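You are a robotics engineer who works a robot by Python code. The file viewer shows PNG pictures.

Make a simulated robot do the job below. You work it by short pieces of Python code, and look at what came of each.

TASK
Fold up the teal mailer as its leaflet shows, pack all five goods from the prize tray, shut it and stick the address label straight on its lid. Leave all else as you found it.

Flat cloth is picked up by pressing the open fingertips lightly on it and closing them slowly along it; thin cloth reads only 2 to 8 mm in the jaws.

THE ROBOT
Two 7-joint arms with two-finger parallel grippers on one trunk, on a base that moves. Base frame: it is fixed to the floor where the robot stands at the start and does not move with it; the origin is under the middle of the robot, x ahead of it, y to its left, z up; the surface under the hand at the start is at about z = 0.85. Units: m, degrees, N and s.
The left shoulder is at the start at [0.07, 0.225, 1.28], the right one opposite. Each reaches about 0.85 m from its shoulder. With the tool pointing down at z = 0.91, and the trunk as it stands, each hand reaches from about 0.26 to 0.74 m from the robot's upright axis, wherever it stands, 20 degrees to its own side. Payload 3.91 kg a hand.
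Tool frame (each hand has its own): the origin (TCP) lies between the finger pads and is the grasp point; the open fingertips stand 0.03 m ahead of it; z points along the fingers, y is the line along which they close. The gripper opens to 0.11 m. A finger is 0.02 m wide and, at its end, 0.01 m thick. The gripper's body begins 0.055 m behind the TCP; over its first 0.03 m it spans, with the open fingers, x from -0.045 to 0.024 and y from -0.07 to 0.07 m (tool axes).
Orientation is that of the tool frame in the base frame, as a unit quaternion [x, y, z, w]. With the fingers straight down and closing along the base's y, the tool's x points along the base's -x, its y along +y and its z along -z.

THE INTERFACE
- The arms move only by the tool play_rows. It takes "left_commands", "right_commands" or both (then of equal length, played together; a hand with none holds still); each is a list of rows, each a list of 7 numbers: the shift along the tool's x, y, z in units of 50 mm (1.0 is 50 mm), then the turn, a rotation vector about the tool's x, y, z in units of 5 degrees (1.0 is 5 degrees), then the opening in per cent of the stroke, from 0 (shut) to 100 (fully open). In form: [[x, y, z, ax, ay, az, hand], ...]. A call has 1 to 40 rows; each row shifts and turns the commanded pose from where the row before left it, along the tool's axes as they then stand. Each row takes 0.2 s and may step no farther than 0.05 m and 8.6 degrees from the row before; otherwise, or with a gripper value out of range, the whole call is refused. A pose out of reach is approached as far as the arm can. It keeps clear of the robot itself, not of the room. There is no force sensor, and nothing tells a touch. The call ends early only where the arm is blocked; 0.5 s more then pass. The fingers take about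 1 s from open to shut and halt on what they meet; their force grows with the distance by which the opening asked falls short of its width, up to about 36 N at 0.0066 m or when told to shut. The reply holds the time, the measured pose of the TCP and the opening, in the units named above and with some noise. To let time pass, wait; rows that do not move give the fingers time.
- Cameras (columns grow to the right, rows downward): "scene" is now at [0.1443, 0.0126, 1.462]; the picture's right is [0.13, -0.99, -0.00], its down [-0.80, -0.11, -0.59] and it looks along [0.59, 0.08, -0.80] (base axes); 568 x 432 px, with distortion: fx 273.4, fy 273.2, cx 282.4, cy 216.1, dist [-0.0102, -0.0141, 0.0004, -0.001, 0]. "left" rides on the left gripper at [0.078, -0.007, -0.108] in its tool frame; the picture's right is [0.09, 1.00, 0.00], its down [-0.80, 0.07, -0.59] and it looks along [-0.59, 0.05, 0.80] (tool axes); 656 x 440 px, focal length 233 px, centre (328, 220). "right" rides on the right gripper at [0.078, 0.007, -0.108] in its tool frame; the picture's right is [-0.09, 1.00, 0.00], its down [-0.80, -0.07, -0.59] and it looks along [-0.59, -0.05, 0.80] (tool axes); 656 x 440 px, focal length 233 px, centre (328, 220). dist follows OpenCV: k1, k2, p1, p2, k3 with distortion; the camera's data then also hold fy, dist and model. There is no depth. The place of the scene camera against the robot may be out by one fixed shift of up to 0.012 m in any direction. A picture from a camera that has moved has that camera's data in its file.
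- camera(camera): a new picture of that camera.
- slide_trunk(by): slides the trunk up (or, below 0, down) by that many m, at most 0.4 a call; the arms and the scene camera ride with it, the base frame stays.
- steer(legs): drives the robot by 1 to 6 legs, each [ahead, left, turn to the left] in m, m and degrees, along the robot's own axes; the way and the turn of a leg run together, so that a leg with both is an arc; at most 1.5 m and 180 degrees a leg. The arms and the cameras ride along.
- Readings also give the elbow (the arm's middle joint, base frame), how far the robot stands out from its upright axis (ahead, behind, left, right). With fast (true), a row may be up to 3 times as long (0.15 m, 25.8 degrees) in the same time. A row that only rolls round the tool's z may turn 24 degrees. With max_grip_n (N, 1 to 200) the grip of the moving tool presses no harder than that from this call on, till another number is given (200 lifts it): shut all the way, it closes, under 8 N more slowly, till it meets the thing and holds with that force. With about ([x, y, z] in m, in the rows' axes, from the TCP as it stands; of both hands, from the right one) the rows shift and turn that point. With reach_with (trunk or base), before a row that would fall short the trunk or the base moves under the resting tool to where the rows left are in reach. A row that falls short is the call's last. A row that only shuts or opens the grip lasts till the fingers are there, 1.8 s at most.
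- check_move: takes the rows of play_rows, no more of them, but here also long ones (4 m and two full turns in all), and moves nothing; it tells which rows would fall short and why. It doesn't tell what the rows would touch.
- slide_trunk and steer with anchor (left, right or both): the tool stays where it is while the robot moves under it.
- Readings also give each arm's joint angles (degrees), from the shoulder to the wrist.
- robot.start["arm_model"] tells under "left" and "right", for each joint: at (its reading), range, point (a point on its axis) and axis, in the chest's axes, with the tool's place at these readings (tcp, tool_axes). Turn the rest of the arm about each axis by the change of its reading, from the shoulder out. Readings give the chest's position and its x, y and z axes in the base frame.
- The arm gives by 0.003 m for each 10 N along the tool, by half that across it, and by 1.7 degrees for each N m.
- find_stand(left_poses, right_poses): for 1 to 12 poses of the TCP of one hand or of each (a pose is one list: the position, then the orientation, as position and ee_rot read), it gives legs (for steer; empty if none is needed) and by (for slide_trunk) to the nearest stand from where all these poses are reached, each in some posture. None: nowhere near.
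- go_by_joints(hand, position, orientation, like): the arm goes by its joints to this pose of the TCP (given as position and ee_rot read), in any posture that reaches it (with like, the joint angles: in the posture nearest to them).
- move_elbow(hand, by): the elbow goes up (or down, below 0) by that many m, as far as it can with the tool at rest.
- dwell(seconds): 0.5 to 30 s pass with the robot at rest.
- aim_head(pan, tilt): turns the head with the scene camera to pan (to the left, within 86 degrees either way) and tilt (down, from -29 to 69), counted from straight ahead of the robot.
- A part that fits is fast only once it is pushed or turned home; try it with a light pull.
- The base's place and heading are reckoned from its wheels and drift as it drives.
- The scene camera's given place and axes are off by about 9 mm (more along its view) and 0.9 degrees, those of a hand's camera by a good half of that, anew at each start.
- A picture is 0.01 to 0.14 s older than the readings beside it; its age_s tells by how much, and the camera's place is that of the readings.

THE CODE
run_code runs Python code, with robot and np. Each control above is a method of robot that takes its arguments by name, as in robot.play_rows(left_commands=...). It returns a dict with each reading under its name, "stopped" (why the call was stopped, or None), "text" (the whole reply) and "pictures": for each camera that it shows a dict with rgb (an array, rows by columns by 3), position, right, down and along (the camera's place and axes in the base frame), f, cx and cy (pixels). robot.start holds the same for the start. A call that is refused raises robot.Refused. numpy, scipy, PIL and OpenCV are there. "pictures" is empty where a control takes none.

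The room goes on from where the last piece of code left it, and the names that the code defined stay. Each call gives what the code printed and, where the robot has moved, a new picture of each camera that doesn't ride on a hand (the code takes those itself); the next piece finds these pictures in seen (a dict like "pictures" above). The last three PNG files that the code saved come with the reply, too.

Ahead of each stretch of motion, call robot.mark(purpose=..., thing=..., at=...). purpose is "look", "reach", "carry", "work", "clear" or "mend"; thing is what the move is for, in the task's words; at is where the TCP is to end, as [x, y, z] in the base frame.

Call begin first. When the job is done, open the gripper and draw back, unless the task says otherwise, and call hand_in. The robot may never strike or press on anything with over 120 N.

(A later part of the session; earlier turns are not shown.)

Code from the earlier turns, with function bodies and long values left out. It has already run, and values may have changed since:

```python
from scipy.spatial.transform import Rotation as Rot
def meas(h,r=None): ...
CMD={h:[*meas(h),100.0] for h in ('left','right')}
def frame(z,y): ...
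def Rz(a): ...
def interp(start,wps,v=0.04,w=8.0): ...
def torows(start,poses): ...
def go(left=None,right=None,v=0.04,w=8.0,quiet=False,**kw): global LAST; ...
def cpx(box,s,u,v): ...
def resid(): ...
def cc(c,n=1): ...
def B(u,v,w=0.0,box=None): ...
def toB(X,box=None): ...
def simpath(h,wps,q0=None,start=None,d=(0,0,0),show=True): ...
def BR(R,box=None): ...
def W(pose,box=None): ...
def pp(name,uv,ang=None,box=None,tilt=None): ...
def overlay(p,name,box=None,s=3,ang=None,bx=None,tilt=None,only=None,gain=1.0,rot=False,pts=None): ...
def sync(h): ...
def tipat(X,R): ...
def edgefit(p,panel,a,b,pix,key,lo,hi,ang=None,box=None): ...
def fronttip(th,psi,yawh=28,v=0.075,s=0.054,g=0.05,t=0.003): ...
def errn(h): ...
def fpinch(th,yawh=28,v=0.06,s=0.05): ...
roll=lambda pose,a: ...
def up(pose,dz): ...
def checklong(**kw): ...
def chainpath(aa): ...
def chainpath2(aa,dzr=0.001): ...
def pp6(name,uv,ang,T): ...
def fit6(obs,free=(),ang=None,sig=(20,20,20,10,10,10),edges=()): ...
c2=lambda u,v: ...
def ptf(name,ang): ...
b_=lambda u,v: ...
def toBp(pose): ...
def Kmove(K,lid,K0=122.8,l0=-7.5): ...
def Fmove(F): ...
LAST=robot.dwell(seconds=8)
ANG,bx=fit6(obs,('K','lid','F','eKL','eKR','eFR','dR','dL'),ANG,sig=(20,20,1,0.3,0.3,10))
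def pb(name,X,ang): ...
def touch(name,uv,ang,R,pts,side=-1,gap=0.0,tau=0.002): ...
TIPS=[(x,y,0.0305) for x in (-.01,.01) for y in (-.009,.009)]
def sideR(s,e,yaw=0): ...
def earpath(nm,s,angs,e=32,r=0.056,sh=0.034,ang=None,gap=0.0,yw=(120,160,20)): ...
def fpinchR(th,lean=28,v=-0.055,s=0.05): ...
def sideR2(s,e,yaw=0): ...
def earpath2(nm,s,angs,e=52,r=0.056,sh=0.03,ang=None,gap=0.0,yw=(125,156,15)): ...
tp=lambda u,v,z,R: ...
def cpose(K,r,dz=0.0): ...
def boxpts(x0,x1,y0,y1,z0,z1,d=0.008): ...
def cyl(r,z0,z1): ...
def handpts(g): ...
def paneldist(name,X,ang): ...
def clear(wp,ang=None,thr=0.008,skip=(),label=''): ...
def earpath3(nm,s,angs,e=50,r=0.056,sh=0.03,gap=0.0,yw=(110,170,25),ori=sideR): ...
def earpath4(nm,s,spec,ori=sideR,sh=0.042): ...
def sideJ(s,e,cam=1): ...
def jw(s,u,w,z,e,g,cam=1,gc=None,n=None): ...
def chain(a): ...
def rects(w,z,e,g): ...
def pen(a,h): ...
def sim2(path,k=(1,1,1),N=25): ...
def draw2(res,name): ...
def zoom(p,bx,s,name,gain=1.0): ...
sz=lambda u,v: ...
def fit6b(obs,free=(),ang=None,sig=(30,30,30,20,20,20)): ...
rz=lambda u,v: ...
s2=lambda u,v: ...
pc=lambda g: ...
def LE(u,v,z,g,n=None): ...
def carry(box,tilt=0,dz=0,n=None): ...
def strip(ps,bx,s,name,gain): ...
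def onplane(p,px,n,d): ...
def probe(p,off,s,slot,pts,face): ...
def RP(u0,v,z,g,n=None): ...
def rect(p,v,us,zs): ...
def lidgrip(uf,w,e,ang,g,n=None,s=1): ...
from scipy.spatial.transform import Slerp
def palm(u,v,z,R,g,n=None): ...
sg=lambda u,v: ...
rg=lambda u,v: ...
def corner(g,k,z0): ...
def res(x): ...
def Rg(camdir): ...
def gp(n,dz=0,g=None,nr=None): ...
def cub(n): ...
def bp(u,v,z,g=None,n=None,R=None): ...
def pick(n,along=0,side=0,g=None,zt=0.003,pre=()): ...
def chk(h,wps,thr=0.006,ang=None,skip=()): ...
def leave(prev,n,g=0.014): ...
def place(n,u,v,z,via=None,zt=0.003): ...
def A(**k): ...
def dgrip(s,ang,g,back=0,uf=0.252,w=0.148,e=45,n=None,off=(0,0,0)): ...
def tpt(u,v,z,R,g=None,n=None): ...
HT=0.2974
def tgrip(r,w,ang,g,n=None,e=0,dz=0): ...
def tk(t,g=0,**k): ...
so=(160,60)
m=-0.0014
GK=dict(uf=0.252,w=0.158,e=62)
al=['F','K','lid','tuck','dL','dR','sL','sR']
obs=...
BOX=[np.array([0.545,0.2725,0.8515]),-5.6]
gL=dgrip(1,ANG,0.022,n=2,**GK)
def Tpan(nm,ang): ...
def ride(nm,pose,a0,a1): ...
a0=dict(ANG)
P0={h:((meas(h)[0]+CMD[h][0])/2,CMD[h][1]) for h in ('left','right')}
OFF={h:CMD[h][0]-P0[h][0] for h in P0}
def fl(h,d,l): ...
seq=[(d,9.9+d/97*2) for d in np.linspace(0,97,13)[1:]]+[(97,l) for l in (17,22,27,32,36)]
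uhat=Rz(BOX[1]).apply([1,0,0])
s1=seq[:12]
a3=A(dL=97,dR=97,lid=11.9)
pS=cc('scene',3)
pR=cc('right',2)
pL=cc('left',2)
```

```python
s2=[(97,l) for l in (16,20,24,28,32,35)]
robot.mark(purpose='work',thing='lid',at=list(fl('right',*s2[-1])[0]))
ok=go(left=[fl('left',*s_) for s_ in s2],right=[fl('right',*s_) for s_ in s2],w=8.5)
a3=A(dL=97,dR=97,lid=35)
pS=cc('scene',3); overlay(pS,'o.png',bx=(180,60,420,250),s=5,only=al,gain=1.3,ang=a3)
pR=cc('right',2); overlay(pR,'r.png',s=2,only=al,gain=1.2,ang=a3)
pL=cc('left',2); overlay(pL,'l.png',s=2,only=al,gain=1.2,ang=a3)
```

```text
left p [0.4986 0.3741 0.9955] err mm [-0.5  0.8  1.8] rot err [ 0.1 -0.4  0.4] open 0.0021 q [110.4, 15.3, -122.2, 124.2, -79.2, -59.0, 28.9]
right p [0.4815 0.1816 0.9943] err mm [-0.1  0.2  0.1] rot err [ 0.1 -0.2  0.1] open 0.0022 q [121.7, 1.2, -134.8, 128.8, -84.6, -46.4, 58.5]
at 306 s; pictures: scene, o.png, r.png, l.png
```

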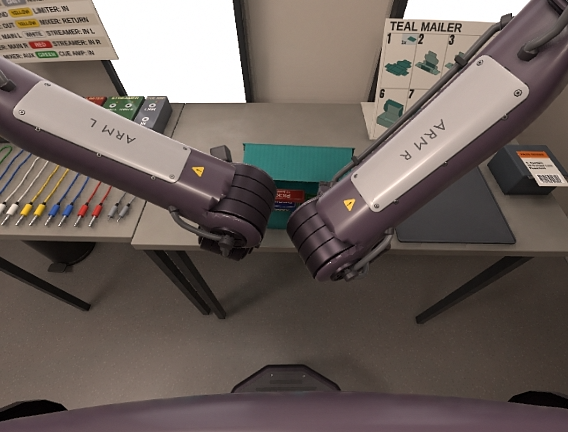

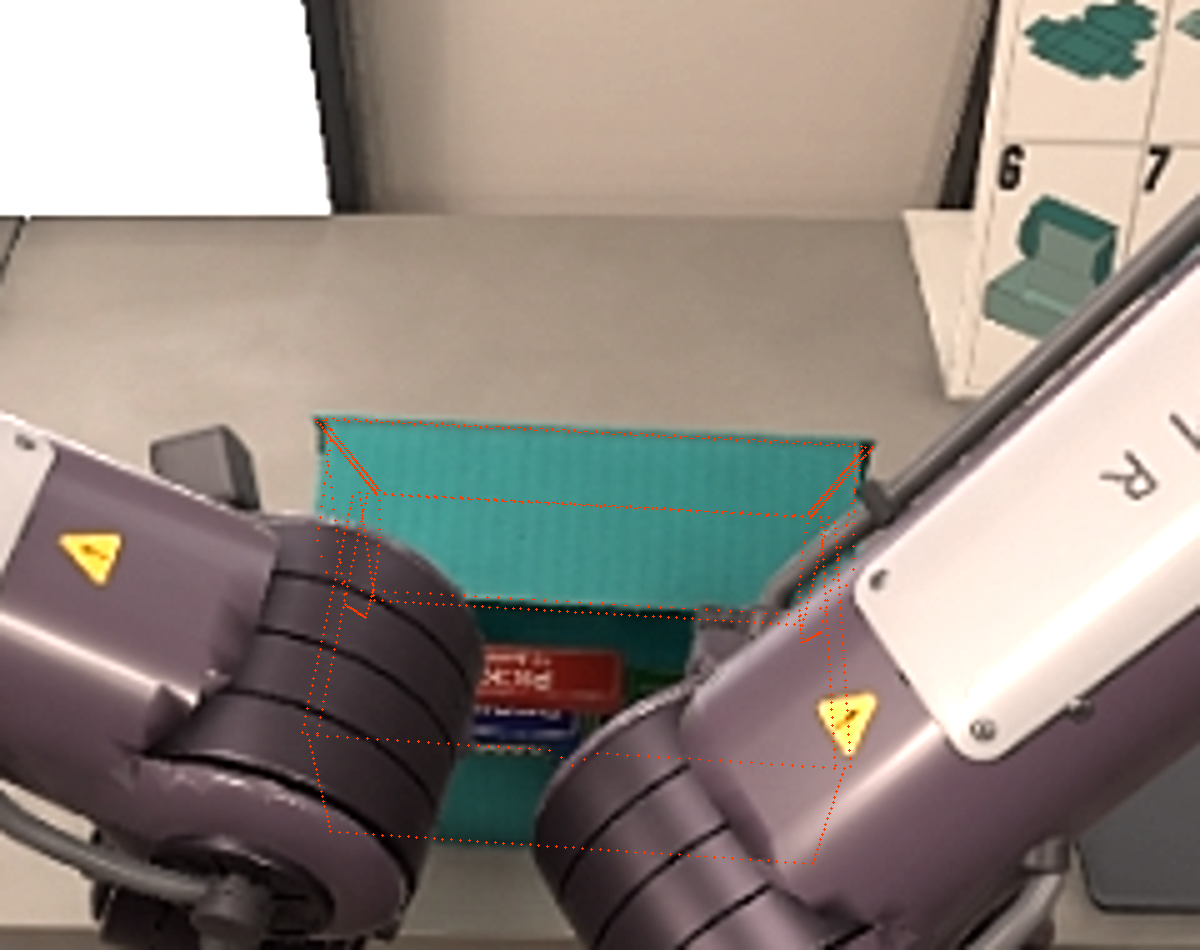

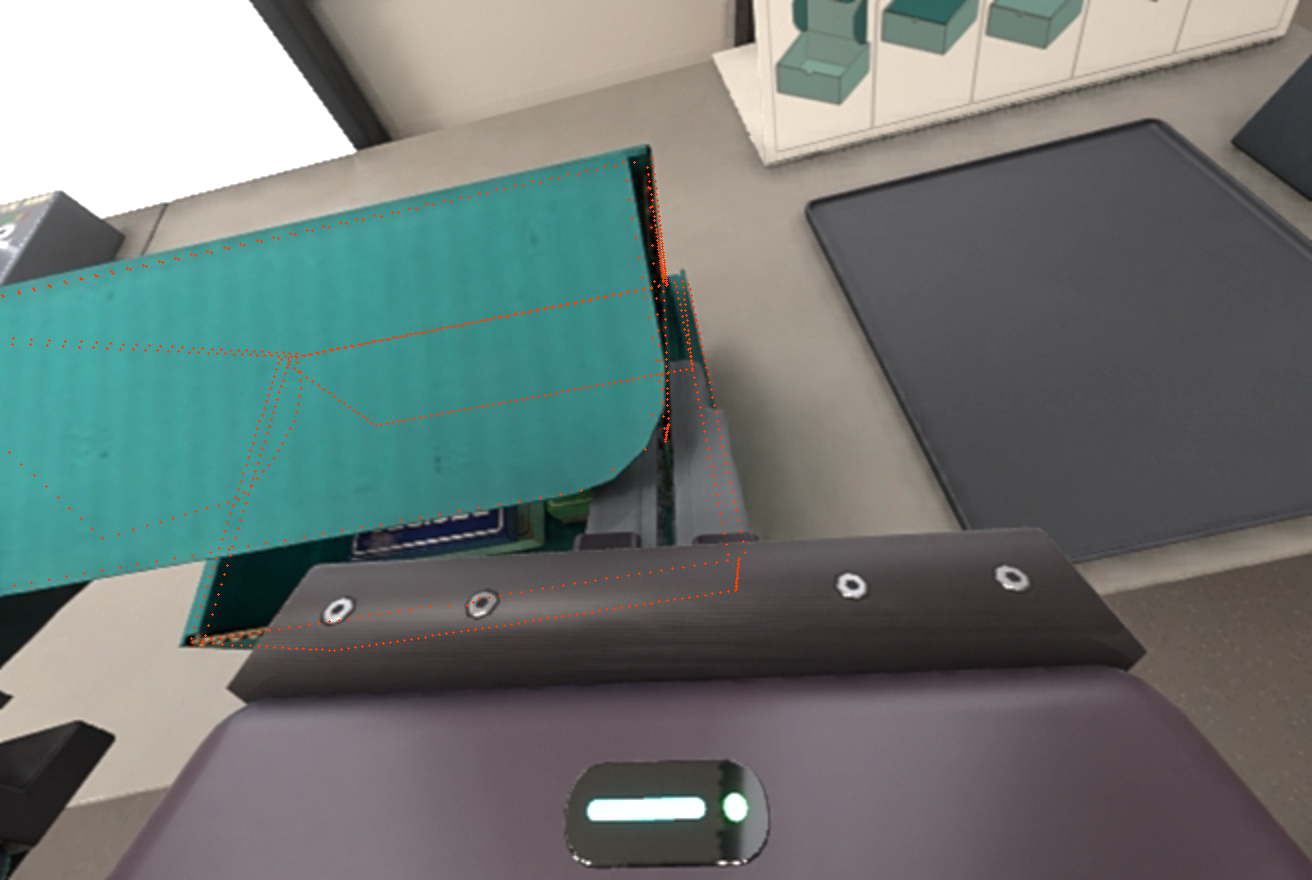

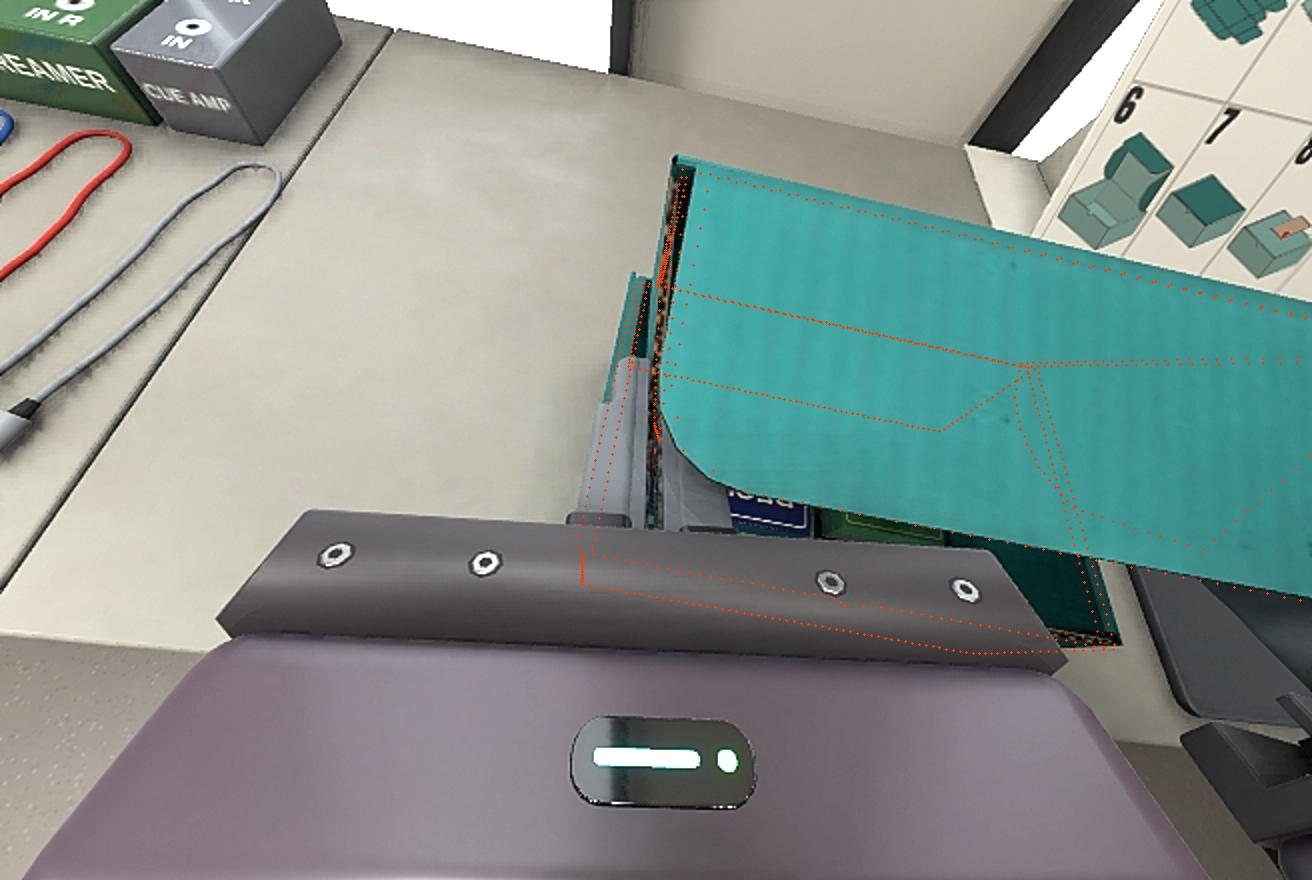

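```python
ANG.update(dL=88,dR=88,lid=35,tuck=72.5)
print(np.round(TIPS,4))
RP=sideR(-1,45)
def lp(l,gap=0.0,n=None,uf=0.268,v=-0.04):
    return (*W(touch('lid',(uf,v),A(lid=l),RP,TIPS,side=-1,gap=gap)),0)+((n,) if n else ())
vhat=Rz(BOX[1]).apply([0,1,0])
p0,R0=CMD['right'][:2]; z0=R0.apply([0,0,1])
sl=Slerp([0,1],Rot.concatenate([R0,BR(RP)]))
print('tip',np.round(toB(p0+0.032*z0),3))
wr=[(p0-0.007*vhat,R0,pc(0.026),1),(p0-0.007*vhat-0.032*z0,R0,pc(0.026),1),tpt(-0.056,-0.145,0.146,sl(0.16),0.02),tpt(-0.02,-0.14,0.18,sl(0.55),0.0),tpt(0.028,-0.095,0.192,sl(0.92),0),lp(35,0.012),lp(35,0.002,1)]
chk('right',wr,thr=0.006); simpath('right',wr+[lp(58),lp(92)])
for l in (35,45,58,70,92): clear(lp(l),A(lid=l),thr=0.012,label=str(l))
print(len(interp(CMD['right'],wr,w=8.5)))
```

```text
[[-0.01   -0.009   0.0305]
 [-0.01    0.009   0.0305]
 [ 0.01   -0.009   0.0305]
 [ 0.01    0.009   0.0305]]
tip [-0.026 -0.098  0.128]
0 [-0.027 -0.105  0.129] ['shanks-tuck 4']
1 [-0.056 -0.104  0.144] ['shanks-tuck 4']
11 [ 0.009 -0.113  0.188] ['tips-dR 6']
16 [ 0.019 -0.034  0.181] ['tips-lid 2', 'shanks-lid 5']
right [0.481 0.174 0.994] q [ 123.    2. -137.  129.  -81.  -47.   56.] err 0.0mm 0.0deg elbow [0.33 0.08 1.36] wrist [0.31 0.2  1.08]
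right [0.453 0.179 1.009] q [ 130.   -7. -137.  135.  -81.  -39.   67.] err 0.0mm 0.0deg elbow [0.3  0.13 1.39] wrist [0.28 0.2  1.09]
right [0.447 0.131 1.013] q [ 131.   34. -144.  141.  -48.  -59.   -1.] err 16.2mm 2.8deg elbow [ 0.27 -0.08  1.36] wrist [0.29 0.13 1.1 ]
right [0.492 0.119 1.05 ] q [ 137.   80. -142.  131.  -28.   -5.  -86.] err 16.2mm 1.2deg elbow [ 0.12 -0.22  1.25] wrist [0.37 0.02 1.16]
right [0.558 0.153 1.066] q [ 128.   51. -137.   99.  -21.   39. -100.] err 0.0mm 0.0deg elbow [ 0.24 -0.15  1.32] wrist [0.52 0.02 1.2 ]
right [0.566 0.215 1.059] q [ 122.   40. -133.   92.  -18.   42.  -98.] err 0.0mm 0.0deg elbow [ 0.28 -0.1   1.33] wrist [0.55 0.08 1.19]
right [0.558 0.216 1.053] q [ 123.   41. -133.   95.  -18.   40.  -98.] err 0.2mm 0.0deg elbow [ 0.28 -0.11  1.33] wrist [0.55 0.08 1.19]
right [0.525 0.22  1.019] q [ 122.   44. -135.  102.  -17.   34. -100.] err 0.0mm 0.0deg elbow [ 0.27 -0.12  1.32] wrist [0.51 0.09 1.15]
right [0.496 0.223 0.954] q [ 115.   45. -138.  106.  -13.   26. -104.] err 0.0mm 0.0deg elbow [ 0.28 -0.12  1.29] wrist [0.48 0.09 1.09]
35 [ 0.017 -0.034  0.179] ['tips-lid 0', 'shanks-lid 3', 'shanks-tuck 9']
45 [ 0.001 -0.033  0.167] ['tips-lid 0', 'shanks-lid 6']
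58 [-0.015 -0.033  0.146] ['tips-lid 0', 'shanks-lid 10']
70 [-0.027 -0.033  0.125] ['tips-lid 0']
92 [-0.044 -0.033  0.081] ['tips-lid 0']
17
at 306 s; pictures: none, as the robot has not moved
```

```python
wr=[(p0-0.008*vhat,R0,pc(0.024),1),(p0-0.008*vhat-0.030*z0,R0,pc(0.024),1),tpt(-0.052,-0.14,0.142,sl(0.18),0.02),tpt(-0.015,-0.145,0.172,sl(0.5),0.0),tpt(0.030,-0.105,0.196,sl(0.88),0),lp(35,0.012),lp(35,0.002,1)]
chk('right',wr,thr=0.006)
r=robot.check_move(right_commands=torows(CMD['right'],interp(CMD['right'],wr,w=8.5))); print(r['text'])
simpath('right',[w_[:3]+(8,) for w_ in wr])
```

```text
0 [-0.027 -0.106  0.129] ['shanks-tuck 4']
1 [-0.054 -0.105  0.143] ['shanks-tuck 4']
16 [ 0.019 -0.034  0.181] ['tips-lid 2', 'shanks-lid 5']
right hand would fall short: row 5 (row 5: joint 3, 4 at its end (1 is at the shoulder); short by 0.005 m and 2.0 degrees; another posture of the arm reaches the last pose; with reach_with the robot looks for a place from which the rows are in reach)
right [0.481 0.173 0.994] q [ 123.    2. -137.  129.  -80.  -47.   56.] err 0.0mm 0.0deg elbow [0.33 0.08 1.36] wrist [0.31 0.2  1.08]
right [0.454 0.178 1.008] q [ 130.   -6. -137.  134.  -81.  -40.   66.] err 0.2mm 0.0deg elbow [0.31 0.12 1.39] wrist [0.29 0.2  1.09]
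right [0.452 0.135 1.009] q [ 128.   48. -144.  141.  -33.  -59.  -28.] err 13.8mm 1.8deg elbow [ 0.24 -0.14  1.33] wrist [0.3  0.12 1.1 ]
right [0.495 0.115 1.042] q [ 135.   80. -142.  132.  -26.  -10.  -85.] err 13.1mm 0.9deg elbow [ 0.12 -0.22  1.24] wrist [0.37 0.03 1.15]
right [0.557 0.143 1.069] q [ 129.   54. -137.  101.  -22.   35.  -98.] err 0.0mm 0.0deg elbow [ 0.22 -0.16  1.32] wrist [0.51 0.01 1.2 ]
right [0.566 0.215 1.059] q [ 122.   40. -133.   92.  -19.   42.  -98.] err 0.0mm 0.0deg elbow [ 0.28 -0.1   1.33] wrist [0.55 0.08 1.19]
right [0.558 0.216 1.053] q [ 122.   41. -133.   94.  -19.   40.  -98.] err 0.0mm 0.0deg elbow [ 0.28 -0.11  1.33] wrist [0.55 0.08 1.19]
at 306 s; pictures: scene
```

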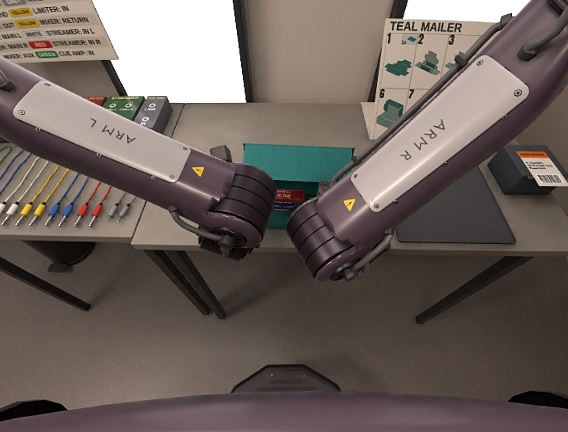

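```python
def Rh(yaw,e):  # hand pointing back, yawed to the left by yaw, e below level, camera up (box frame)
    z=Rz(yaw).apply([np.cos(np.radians(e)),0,-np.sin(np.radians(e))]); x=Rz(yaw).apply([np.sin(np.radians(e)),0,np.cos(np.radians(e))]); return BR(frame(z,np.cross(z,x)))
print(np.round(Rz(-BOX[1]).apply(z0),3),np.degrees((Rh(4,27).inv()*R0).magnitude()),np.degrees((Rh(90,45).inv()*BR(RP)).magnitude()))
cands={}
for nm,mid in {'a':[tpt(-0.054,-0.132,0.128,Rh(8,24),0.02),tpt(-0.025,-0.142,0.125,Rh(26,26),0.01),tpt(0.005,-0.142,0.165,Rh(55,36),0)],
 'b':[tpt(-0.054,-0.134,0.125,Rh(4,28),0.02),tpt(-0.015,-0.145,0.12,Rh(18,30),0.01),tpt(0.015,-0.145,0.165,Rh(52,38),0)],
 'c':[tpt(-0.054,-0.130,0.122,Rh(10,30),0.02),tpt(-0.028,-0.142,0.125,Rh(30,34),0.01),tpt(0.005,-0.142,0.17,Rh(58,40),0)]}.items():
    w_=wr[:2]+mid+[tpt(0.032,-0.108,0.197,Rh(80,44),0),lp(35,0.012),lp(35,0.002,1)]; cands[nm]=w_
    print(nm); chk('right',w_,thr=0.006)
    r=robot.check_move(right_commands=torows(CMD['right'],interp(CMD['right'],w_,w=8.5))); print(r['text'][:200],len(interp(CMD['right'],w_,w=8.5)))
    simpath('right',[x[:3]+(6,) for x in w_[:5]])
```

```text
[ 0.892 -0.05  -0.45 ] 9.672876599908934 1.4661632642301956e-14
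a
0 [-0.027 -0.106  0.129] ['shanks-tuck 4']
1 [-0.054 -0.105  0.143] ['shanks-tuck 4']
17 [ 0.019 -0.034  0.181] ['tips-lid 2', 'shanks-lid 5']
right hand would fall short: row 5, 6, 7, 8, 9, 10, 11, 12, 13, 14, 15, 16, 17 (row 5: joint 3 at its end (1 is at the shoulder); short by 0.01 m and 5.0 degrees; another posture of the arm reaches th 18
right [0.481 0.173 0.994] q [ 123.    2. -137.  129.  -80.  -47.   56.] err 0.0mm 0.0deg elbow [0.33 0.08 1.36] wrist [0.31 0.2  1.08]
right [0.454 0.178 1.008] q [ 130.   -6. -137.  134.  -81.  -40.   66.] err 0.0mm 0.0deg elbow [0.31 0.12 1.39] wrist [0.29 0.2  1.09]
right [0.449 0.145 0.993] q [ 123.   12. -144.  139.  -75.  -67.   43.] err 0.1mm 0.0deg elbow [0.32 0.03 1.36] wrist [0.28 0.14 1.07]
right [0.479 0.124 0.991] q [ 110.   78. -142.  137.    8.  -36.  -96.] err 4.1mm 2.1deg elbow [ 0.14 -0.21  1.22] wrist [0.32 0.06 1.07]
right [0.519 0.111 1.035] q [ 125.   76. -134.  120.  -24.    8.  -93.] err 0.0mm 0.0deg elbow [ 0.15 -0.21  1.25] wrist [ 0.42 -0.01  1.15]
b
0 [-0.027 -0.106  0.129] ['shanks-tuck 4']
1 [-0.054 -0.105  0.143] ['shanks-tuck 4']
17 [ 0.019 -0.034  0.181] ['tips-lid 2', 'shanks-lid 5']
right hand would fall short: row 5 (row 5: joint 3 at its end (1 is at the shoulder); short by 0.017 m and 5.0 degrees; another posture of the arm reaches the last pose; with reach_with the robot look 18
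right [0.481 0.173 0.994] q [ 123.    2. -137.  129.  -80.  -47.   56.] err 0.0mm 0.0deg elbow [0.33 0.08 1.36] wrist [0.31 0.2  1.08]
right [0.454 0.178 1.008] q [ 130.   -6. -137.  134.  -81.  -40.   66.] err 0.0mm 0.0deg elbow [0.31 0.12 1.39] wrist [0.29 0.2  1.09]
right [0.45  0.145 0.992] q [ 128.    7. -144.  139.  -70.  -57.   45.] err 0.1mm 0.0deg elbow [0.31 0.05 1.38] wrist [0.28 0.15 1.08]
right [0.489 0.124 0.988] q [ 117.   68. -144.  136.   -4.  -47.  -75.] err 0.1mm 0.0deg elbow [ 0.19 -0.2   1.25] wrist [0.33 0.09 1.08]
right [0.528 0.108 1.036] q [ 132.   72. -141.  119.  -23.    6.  -88.] err 0.0mm 0.0deg elbow [ 0.16 -0.2   1.27] wrist [0.43 0.   1.15]
c
0 [-0.027 -0.106  0.129] ['shanks-tuck 4']
1 [-0.054 -0.105  0.143] ['shanks-tuck 4']
16 [ 0.019 -0.034  0.181] ['tips-lid 2', 'shanks-lid 5']
every row is in reach 17
right [0.481 0.173 0.994] q [ 123.    2. -137.  129.  -80.  -47.   56.] err 0.0mm 0.0deg elbow [0.33 0.08 1.36] wrist [0.31 0.2  1.08]
right [0.454 0.178 1.008] q [ 130.   -6. -137.  134.  -81.  -40.   66.] err 0.0mm 0.0deg elbow [0.31 0.12 1.39] wrist [0.29 0.2  1.09]
right [0.451 0.146 0.99 ] q [ 126.   37. -144.  141.  -41.  -62.  -11.] err 1.4mm 0.3deg elbow [ 0.28 -0.09  1.34] wrist [0.29 0.14 1.08]
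right [0.479 0.123 0.994] q [ 124.   77. -144.  136.  -14.  -30.  -81.] err 3.1mm 0.2deg elbow [ 0.15 -0.21  1.24] wrist [0.34 0.06 1.1 ]
right [0.521 0.111 1.042] q [ 132.   71. -139.  118.  -27.   13.  -91.] err 0.0mm 0.0deg elbow [ 0.16 -0.2   1.27] wrist [ 0.43 -0.    1.16]
at 306 s; pictures: scene
```

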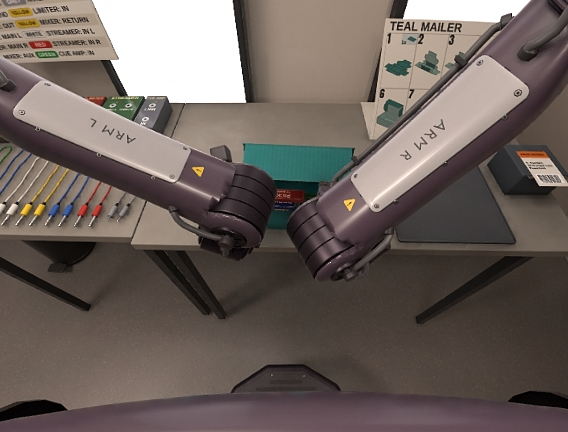

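```python
w_=list(cands['c']); w_[1]=w_[1][:3]+(2,); w_[2]=w_[2][:3]+(4,); w_[3]=w_[3][:3]+(4,)
r=robot.check_move(right_commands=torows(CMD['right'],interp(CMD['right'],w_,w=8.5))); print(r['text'][:300])
if 'every row' in r['text']:
    robot.mark(purpose='clear',thing='right dust flap',at=list(w_[3][0]))
    ok=go(right=w_[:1]+[(None,None,None,2)],quiet=True); print(LAST['right_opening'],errn('right'))
    robot.mark(purpose='reach',thing='lid',at=list(w_[-1][0]))
    ok=ok and go(right=w_[1:-1],w=8.5)
    pS=cc('scene',3); overlay(pS,'o.png',bx=(180,60,420,250),s=5,only=al,gain=1.3)
    pR=cc('right',2); overlay(pR,'r.png',s=2,only=al,gain=1.2)
    pL=cc('left',2); overlay(pL,'l.png',s=2,only=al,gain=1.2)
```

```text
every row is in reach
0.0242 [0.6 1.7 0. ]
left p [0.4992 0.3747 0.9944] err mm [0.1 1.4 0.7] rot err [ 0.3 -0.1  0.3] open 0.0021 q [110.4, 15.8, -122.7, 124.4, -77.7, -59.2, 27.3]
right p [0.5659 0.2137 1.0596] err mm [-0.5 -1.7  0.5] rot err [ 0.2  0.  -0.2] open 0.0001 q [110.9, 45.7, -113.6, 92.5, -37.3, 37.1, -109.0]
at 314 s; pictures: scene, o.png, r.png, l.png
```

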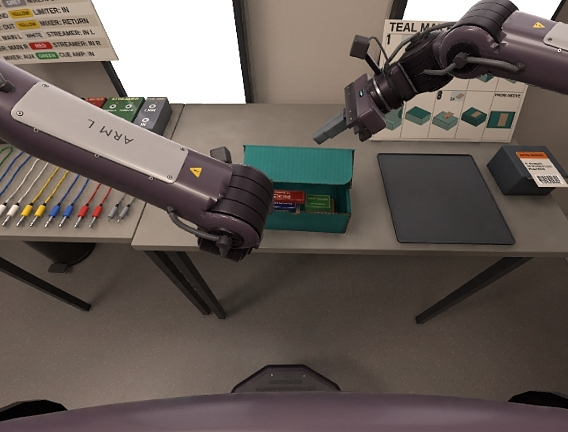

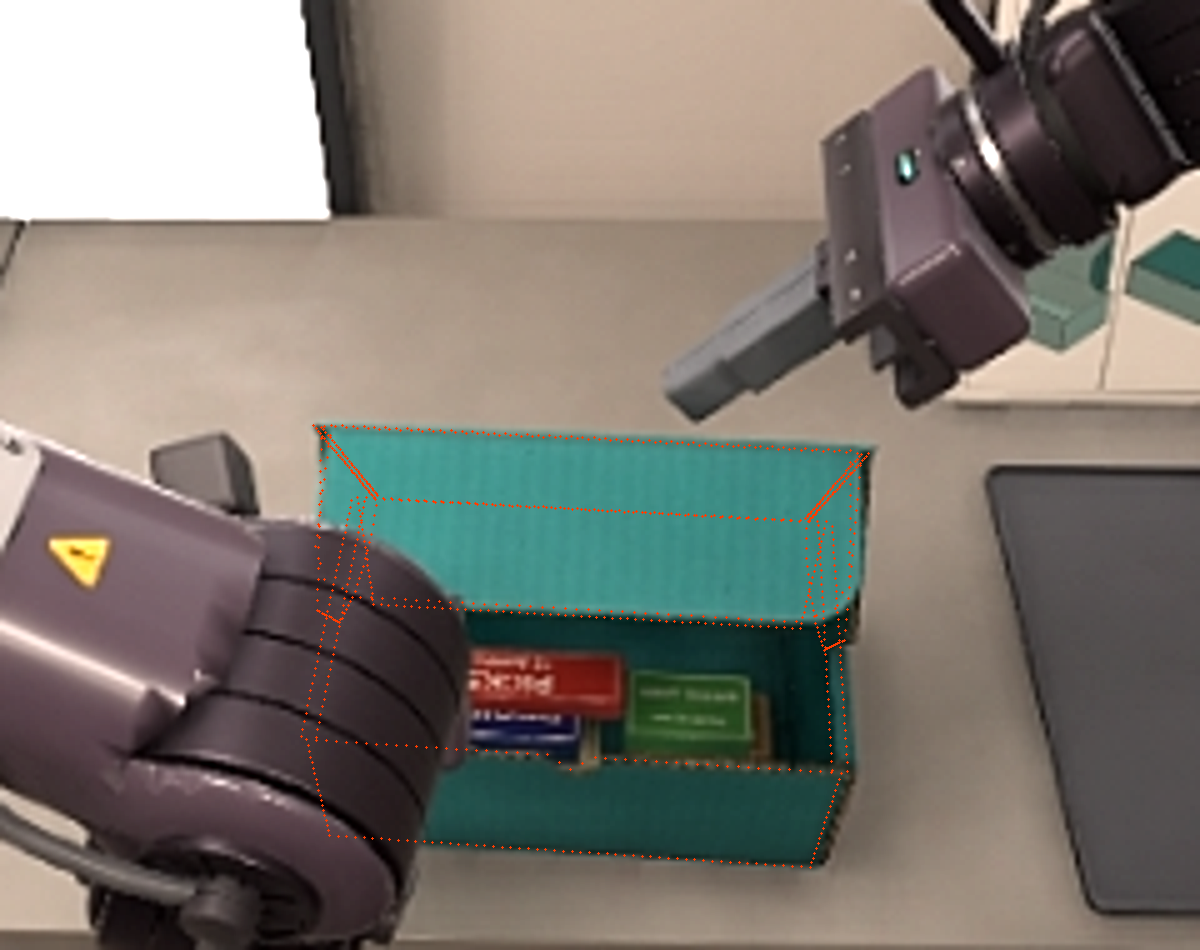

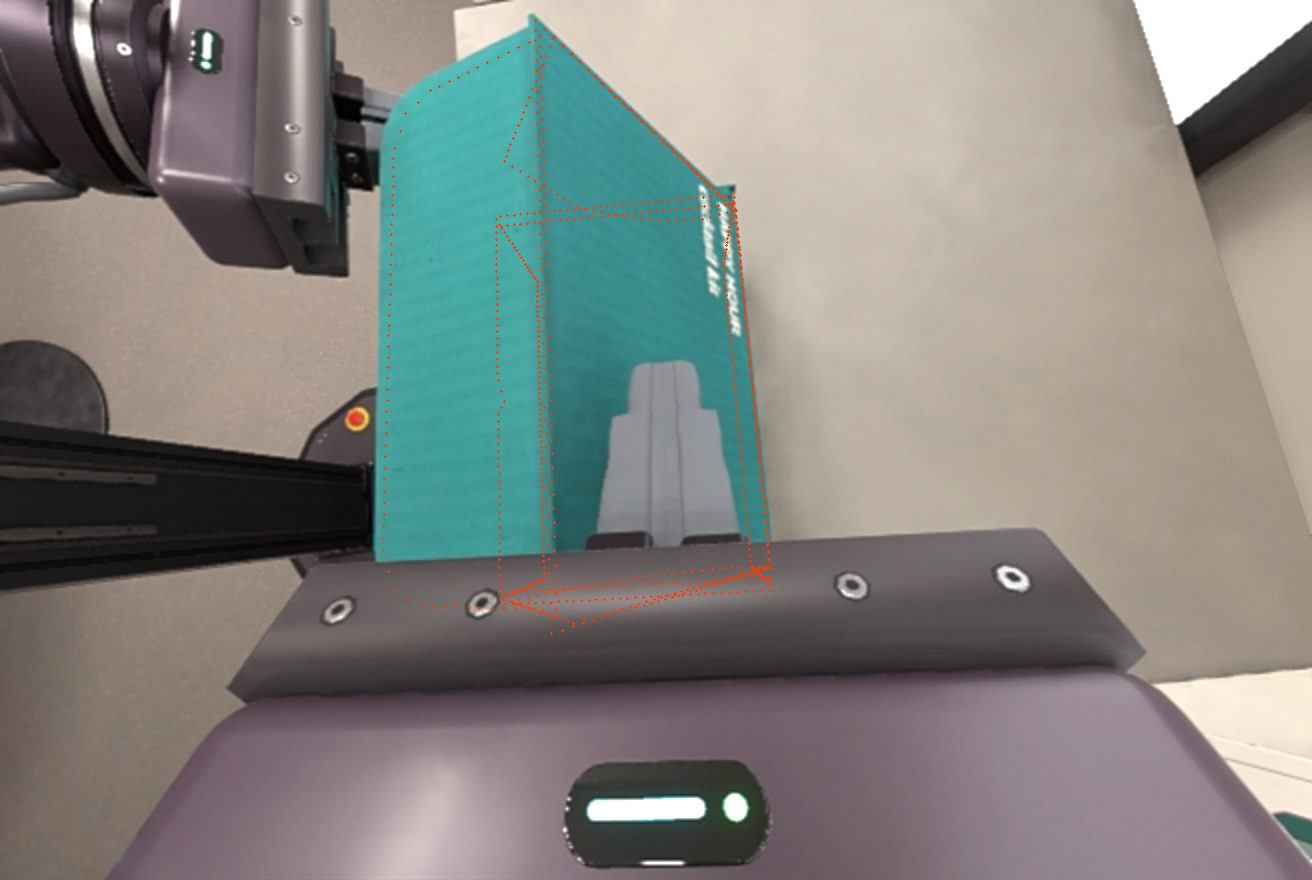

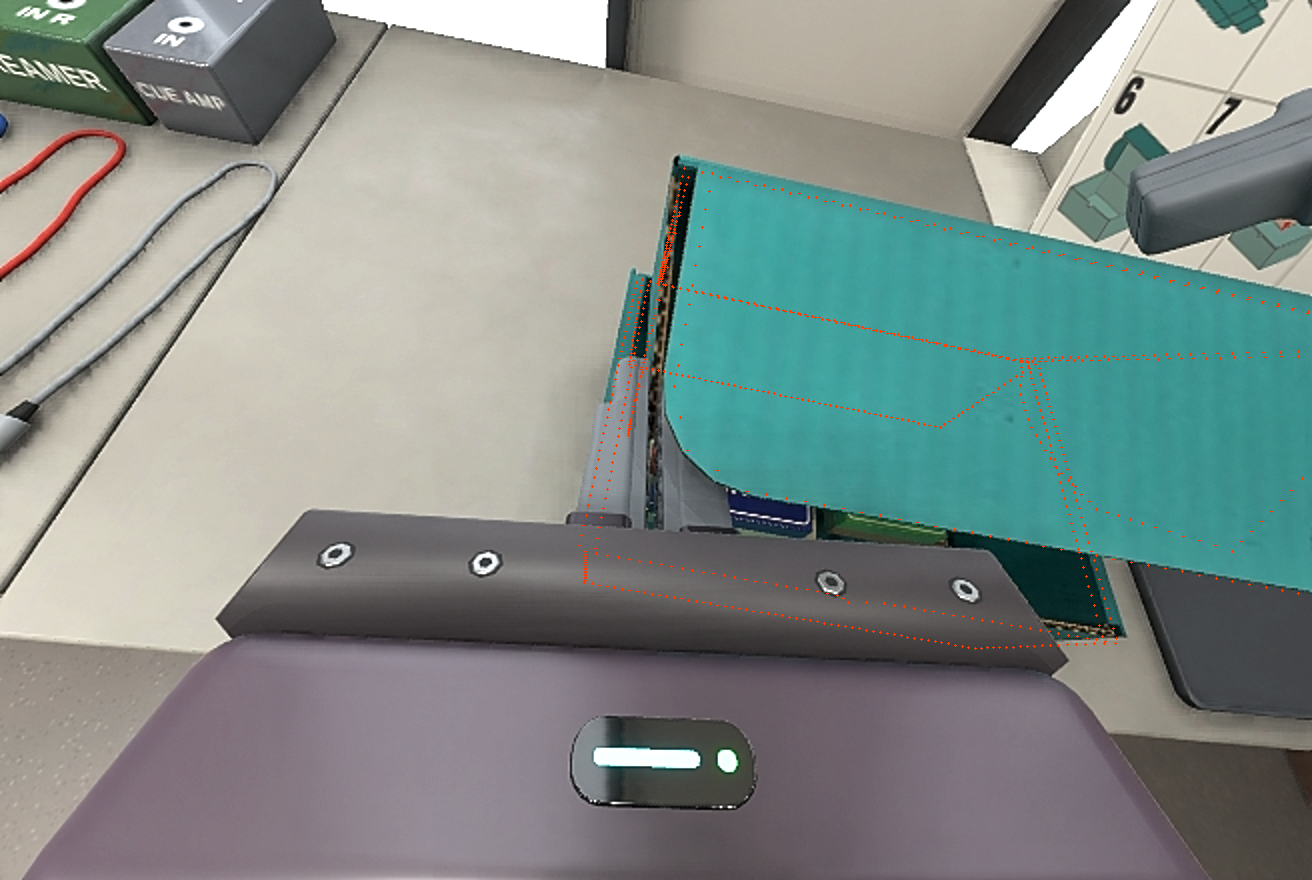

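```python
pS=cc('scene',6); zoom(pS,(310,140,370,240),10,'s.png',2.0)
p0,R0=CMD['left'][:2]; z0=R0.apply([0,0,1])
RT=Rz(-BOX[1])*Rh(-8,55)
def tpush(l,t,r=0.040,gap=0.0,n=None,v=0.035):
    return (*W(touch('tuck',(HT+r,v),A(lid=l,tuck=t),RT,TIPS,side=-1,gap=gap)),0)+((n,) if n else ())
wl=[(p0+0.008*vhat,R0,pc(0.024),1),(p0+0.008*vhat-0.030*z0,R0,pc(0.024),2),tpt(-0.058,0.134,0.132,Rh(-8,32),0.02,3),tpt(-0.085,0.138,0.15,Rh(-10,48),0.0)]
chk('left',wl,thr=0.006)
wl2=[tpt(-0.1,0.10,0.16,BR(RT),0),tpush(57,72.5,gap=0.012)]
r=robot.check_move(left_commands=torows(CMD['left'],interp(CMD['left'],wl+wl2+[tpush(57,90),tpush(57,109),tpush(67,110)],w=8.5))); print(r['text'][:300])
simpath('left',wl+wl2+[tpush(57,90),tpush(57,109),tpush(67,110)])
for l in (35,40,45,50,57): clear(wl[-1],A(lid=l),thr=0.02,label='wait %d'%l)
for l,t in ((57,72.5),(57,90),(57,109),(62,111),(67,110)):
    clear(tpush(l,t),A(lid=l,tuck=t),thr=0.012,label=str((l,t))); print('   tuck tip',np.round(pb('tuck',[HT+0.07,0,-0.0028],A(lid=l,tuck=t)),4))
```

```text
0 [-0.029  0.106  0.129] ['shanks-tuck 5']
1 [-0.042  0.105  0.135] ['shanks-tuck 4']
2 [-0.056  0.104  0.142] ['shanks-tuck 5']
every row is in reach
left [0.5   0.381 0.994] q [ 111.   19. -124.  125.  -72.  -60.   22.] err 0.0mm 0.0deg elbow [0.34 0.61 1.31] wrist [0.33 0.39 1.08]
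left [0.473 0.382 1.007] q [ 116.   12. -126.  130.  -81.  -55.   38.] err 0.0mm 0.0deg elbow [0.34 0.57 1.34] wrist [0.3  0.39 1.09]
left [0.474 0.418 1.   ] q [ 127.   40. -144.  137.  -23.  -52.  -33.] err 0.1mm 0.0deg elbow [0.27 0.71 1.35] wrist [0.32 0.46 1.1 ]
left [0.453 0.424 1.025] q [ 136.   42. -134.  138.  -45.  -25.  -21.] err 0.1mm 0.0deg elbow [0.24 0.72 1.37] wrist [0.33 0.46 1.17]
left [0.437 0.386 1.038] q [ 137.   31. -126.  135.  -53.  -13.   -6.] err 0.0mm 0.0deg elbow [0.26 0.67 1.4 ] wrist [0.33 0.41 1.19]
left [0.44  0.317 1.015] q [ 130.   15. -121.  126.  -55.  -14.    4.] err 0.0mm 0.0deg elbow [0.3  0.59 1.4 ] wrist [0.33 0.34 1.17]
left [0.451 0.316 0.994] q [ 127.   14. -123.  124.  -52.  -17.    2.] err 0.0mm 0.0deg elbow [0.31 0.58 1.38] wrist [0.35 0.34 1.15]
left [0.463 0.314 0.988] q [ 126.   13. -125.  121.  -51.  -17.   -0.] err 0.0mm 0.0deg elbow [0.31 0.58 1.38] wrist [0.36 0.34 1.14]
left [0.458 0.315 0.964] q [ 123.   12. -126.  121.  -50.  -21.    0.] err 0.0mm 0.0deg elbow [0.32 0.57 1.37] wrist [0.35 0.34 1.12]
wait 35 [-0.086  0.138  0.151] []
wait 40 [-0.086  0.138  0.151] []
wait 45 [-0.086  0.138  0.151] []
wait 50 [-0.086  0.138  0.151] []
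wait 57 [-0.086  0.138  0.151] []
(57, 72.5) [-0.085  0.032  0.13 ] ['tips-tuck 0']
   tuck tip [-0.1032  0.      0.1117]
(57, 90) [-0.081  0.032  0.118] ['tips-tuck 0']
   tuck tip [-0.0876  0.      0.0973]
(57, 109) [-0.069  0.031  0.112] ['tips-tuck 0']
   tuck tip [-0.0665  0.      0.0877]
(62, 111) [-0.071  0.031  0.1  ] ['tips-tuck 0']
   tuck tip [-0.0646  0.      0.0751]
(67, 110) [-0.073  0.031  0.088] ['tips-F 6', 'tips-tuck 0']
   tuck tip [-0.0651  0.      0.0631]
at 314 s; pictures: scene, s.png
```

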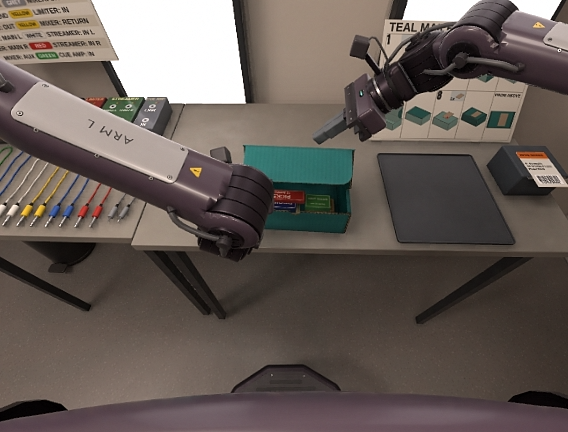

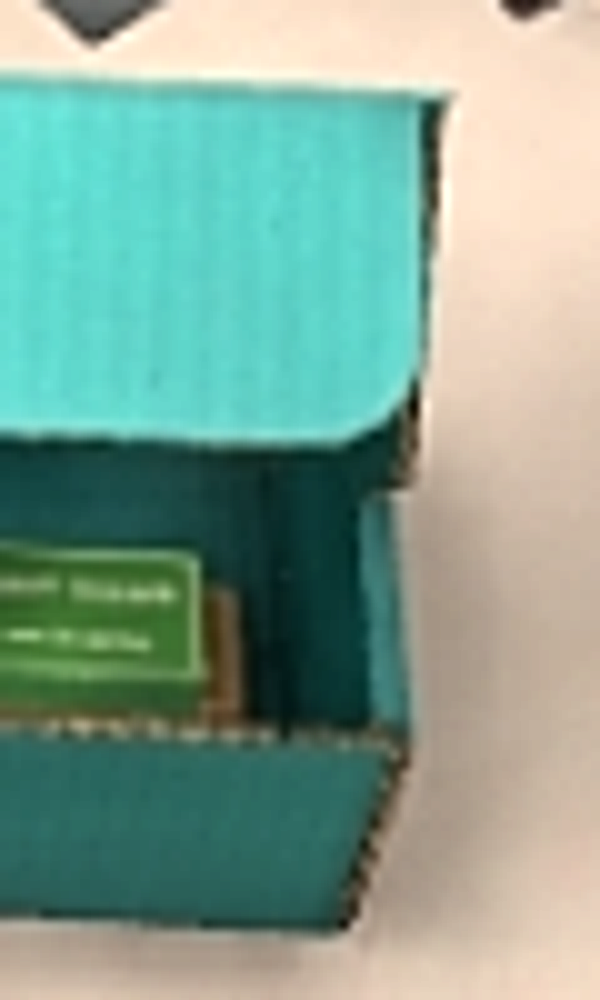

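```python
robot.mark(purpose='reach',thing='lid',at=list(lp(35)[0]))
go(right=[lp(35,0.0005,2)],quiet=True)
robot.mark(purpose='clear',thing='left dust flap',at=list(wl[-1][0]))
ok=go(left=wl[:1]+[(None,None,None,2)],quiet=True); print(LAST['left_opening'],errn('left'))
ok=ok and go(left=wl[1:],w=8.5)
ANG.update(dL=86,dR=86)
pS=cc('scene',3); overlay(pS,'o.png',bx=(180,60,420,250),s=5,only=al,gain=1.3)
pR=cc('right',2); overlay(pR,'r.png',s=2,only=al,gain=1.2)
pL=cc('left',2); overlay(pL,'l.png',s=2,only=al,gain=1.4)
```

```text
0.0241 [0.1 0.  0.5]
left p [0.4518 0.423  1.0242] err mm [-1.4 -0.9 -1.1] rot err [-0.   0.2  0.1] open 0.0002 q [131.7, 45.2, -128.3, 138.5, -50.7, -25.8, -20.7]
right p [0.5577 0.2182 1.0536] err mm [0.6 1.9 1.1] rot err [ 0.   0.2 -0.2] open 0.0001 q [110.7, 46.8, -113.4, 94.9, -37.1, 35.7, -108.6]
at 318 s; pictures: scene, o.png, r.png, l.png
```

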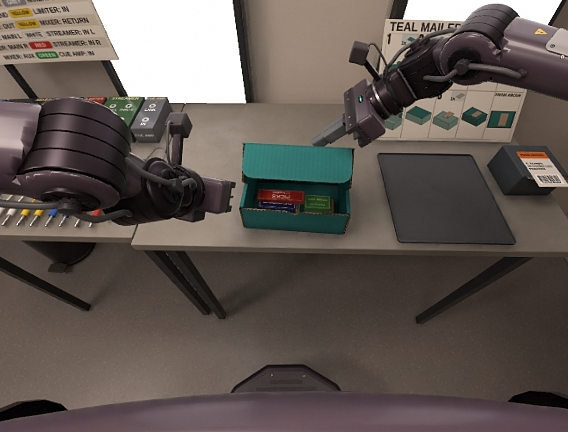

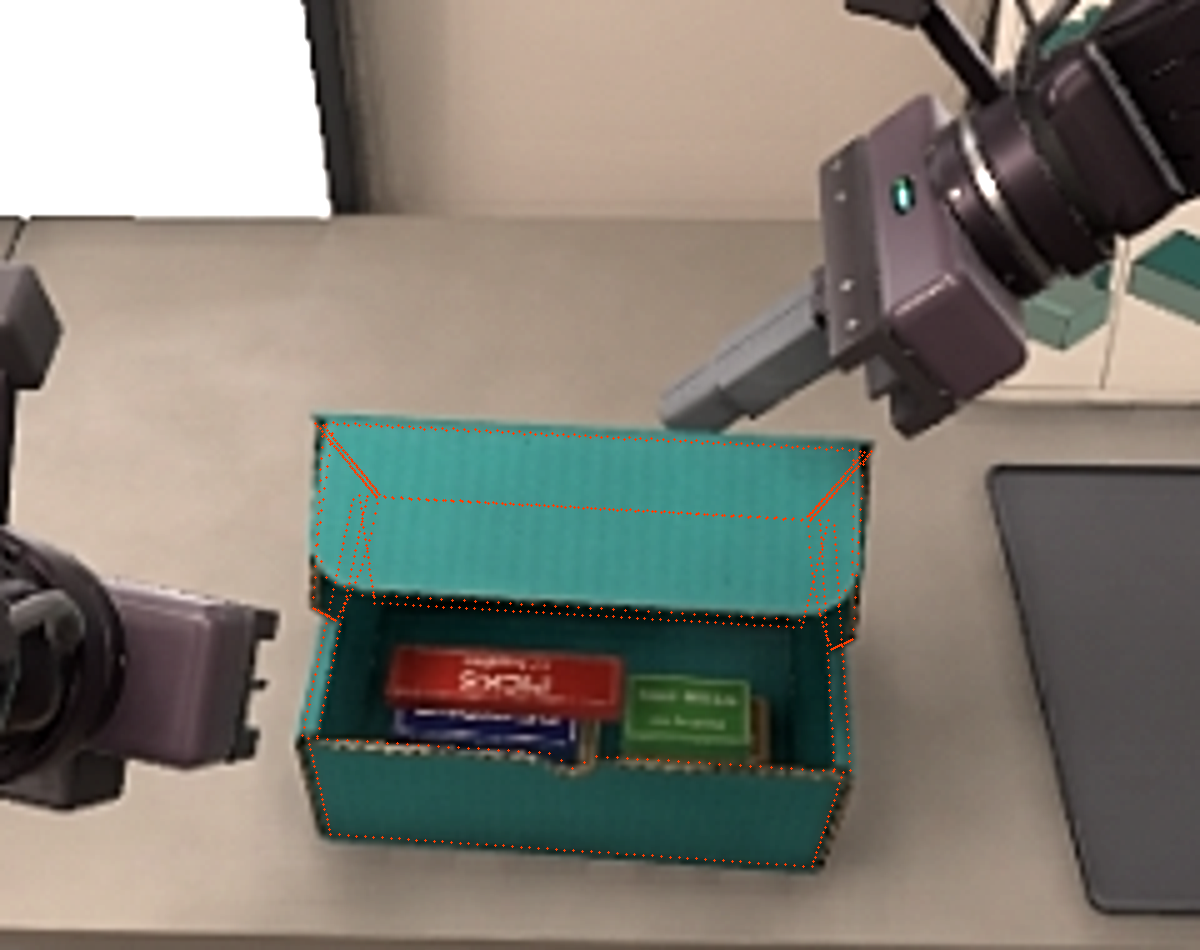

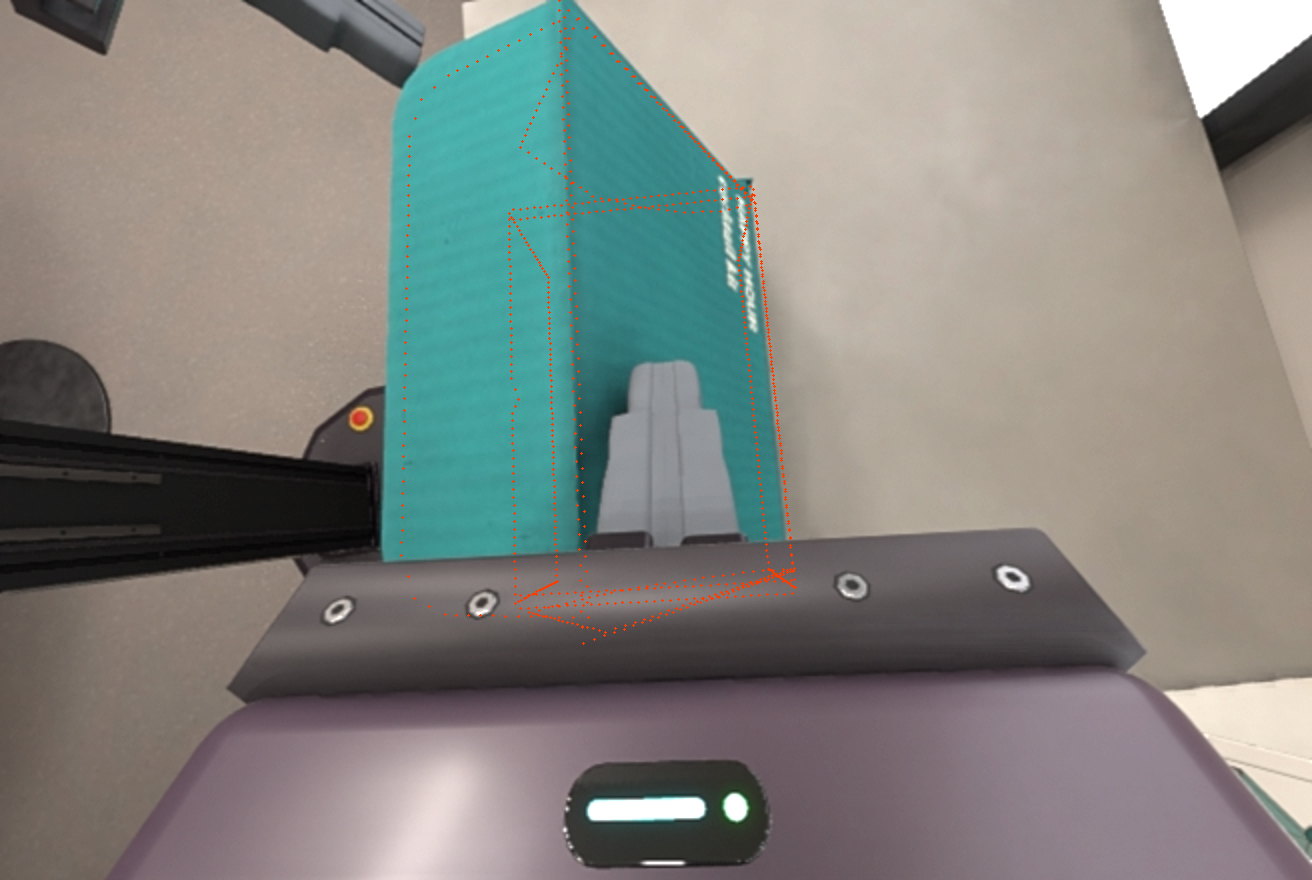

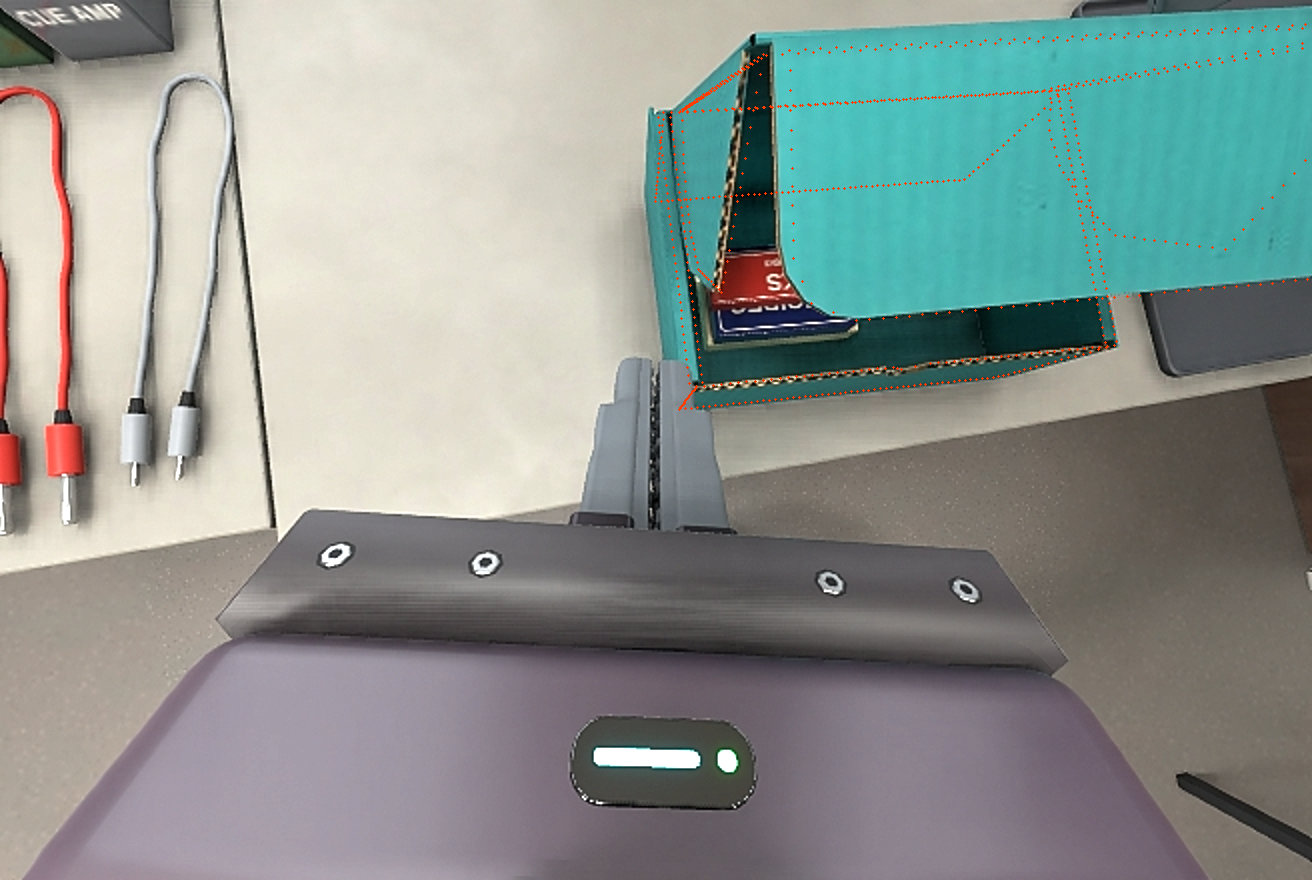

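```python
wr=[lp(l,0,1) for l in np.linspace(35,57,8)[1:]]
wl2=[(None,None,None,4),tpt(-0.102,0.10,0.16,BR(RT),0,3),tpush(57,72.5,gap=0.012,n=3)]
robot.mark(purpose='work',thing='lid',at=list(wr[-1][0]))
ok=go(right=wr,left=wl2,w=8.5)
ANG.update(lid=57,dL=87,dR=87)
pS=cc('scene',3); overlay(pS,'o.png',bx=(180,60,420,250),s=5,only=al,gain=1.3)
pR=cc('right',3); overlay(pR,'r.png',s=2,only=al,gain=1.2)
pL=cc('left',3); overlay(pL,'l.png',s=2,only=al,gain=1.4)
```

```text
left p [0.4407 0.3162 1.0156] err mm [ 1.  -1.3  0.3] rot err [0.1 0.2 0.1] open 0.0002 q [125.9, 17.3, -115.9, 126.7, -60.6, -15.6, 3.2]
right p [0.5255 0.221  1.0219] err mm [-0.1  1.4  1.1] rot err [ 0.3  0.2 -0.1] open 0.0001 q [107.9, 50.6, -113.9, 102.1, -35.1, 30.1, -108.8]
at 321 s; pictures: scene, o.png, r.png, l.png
```

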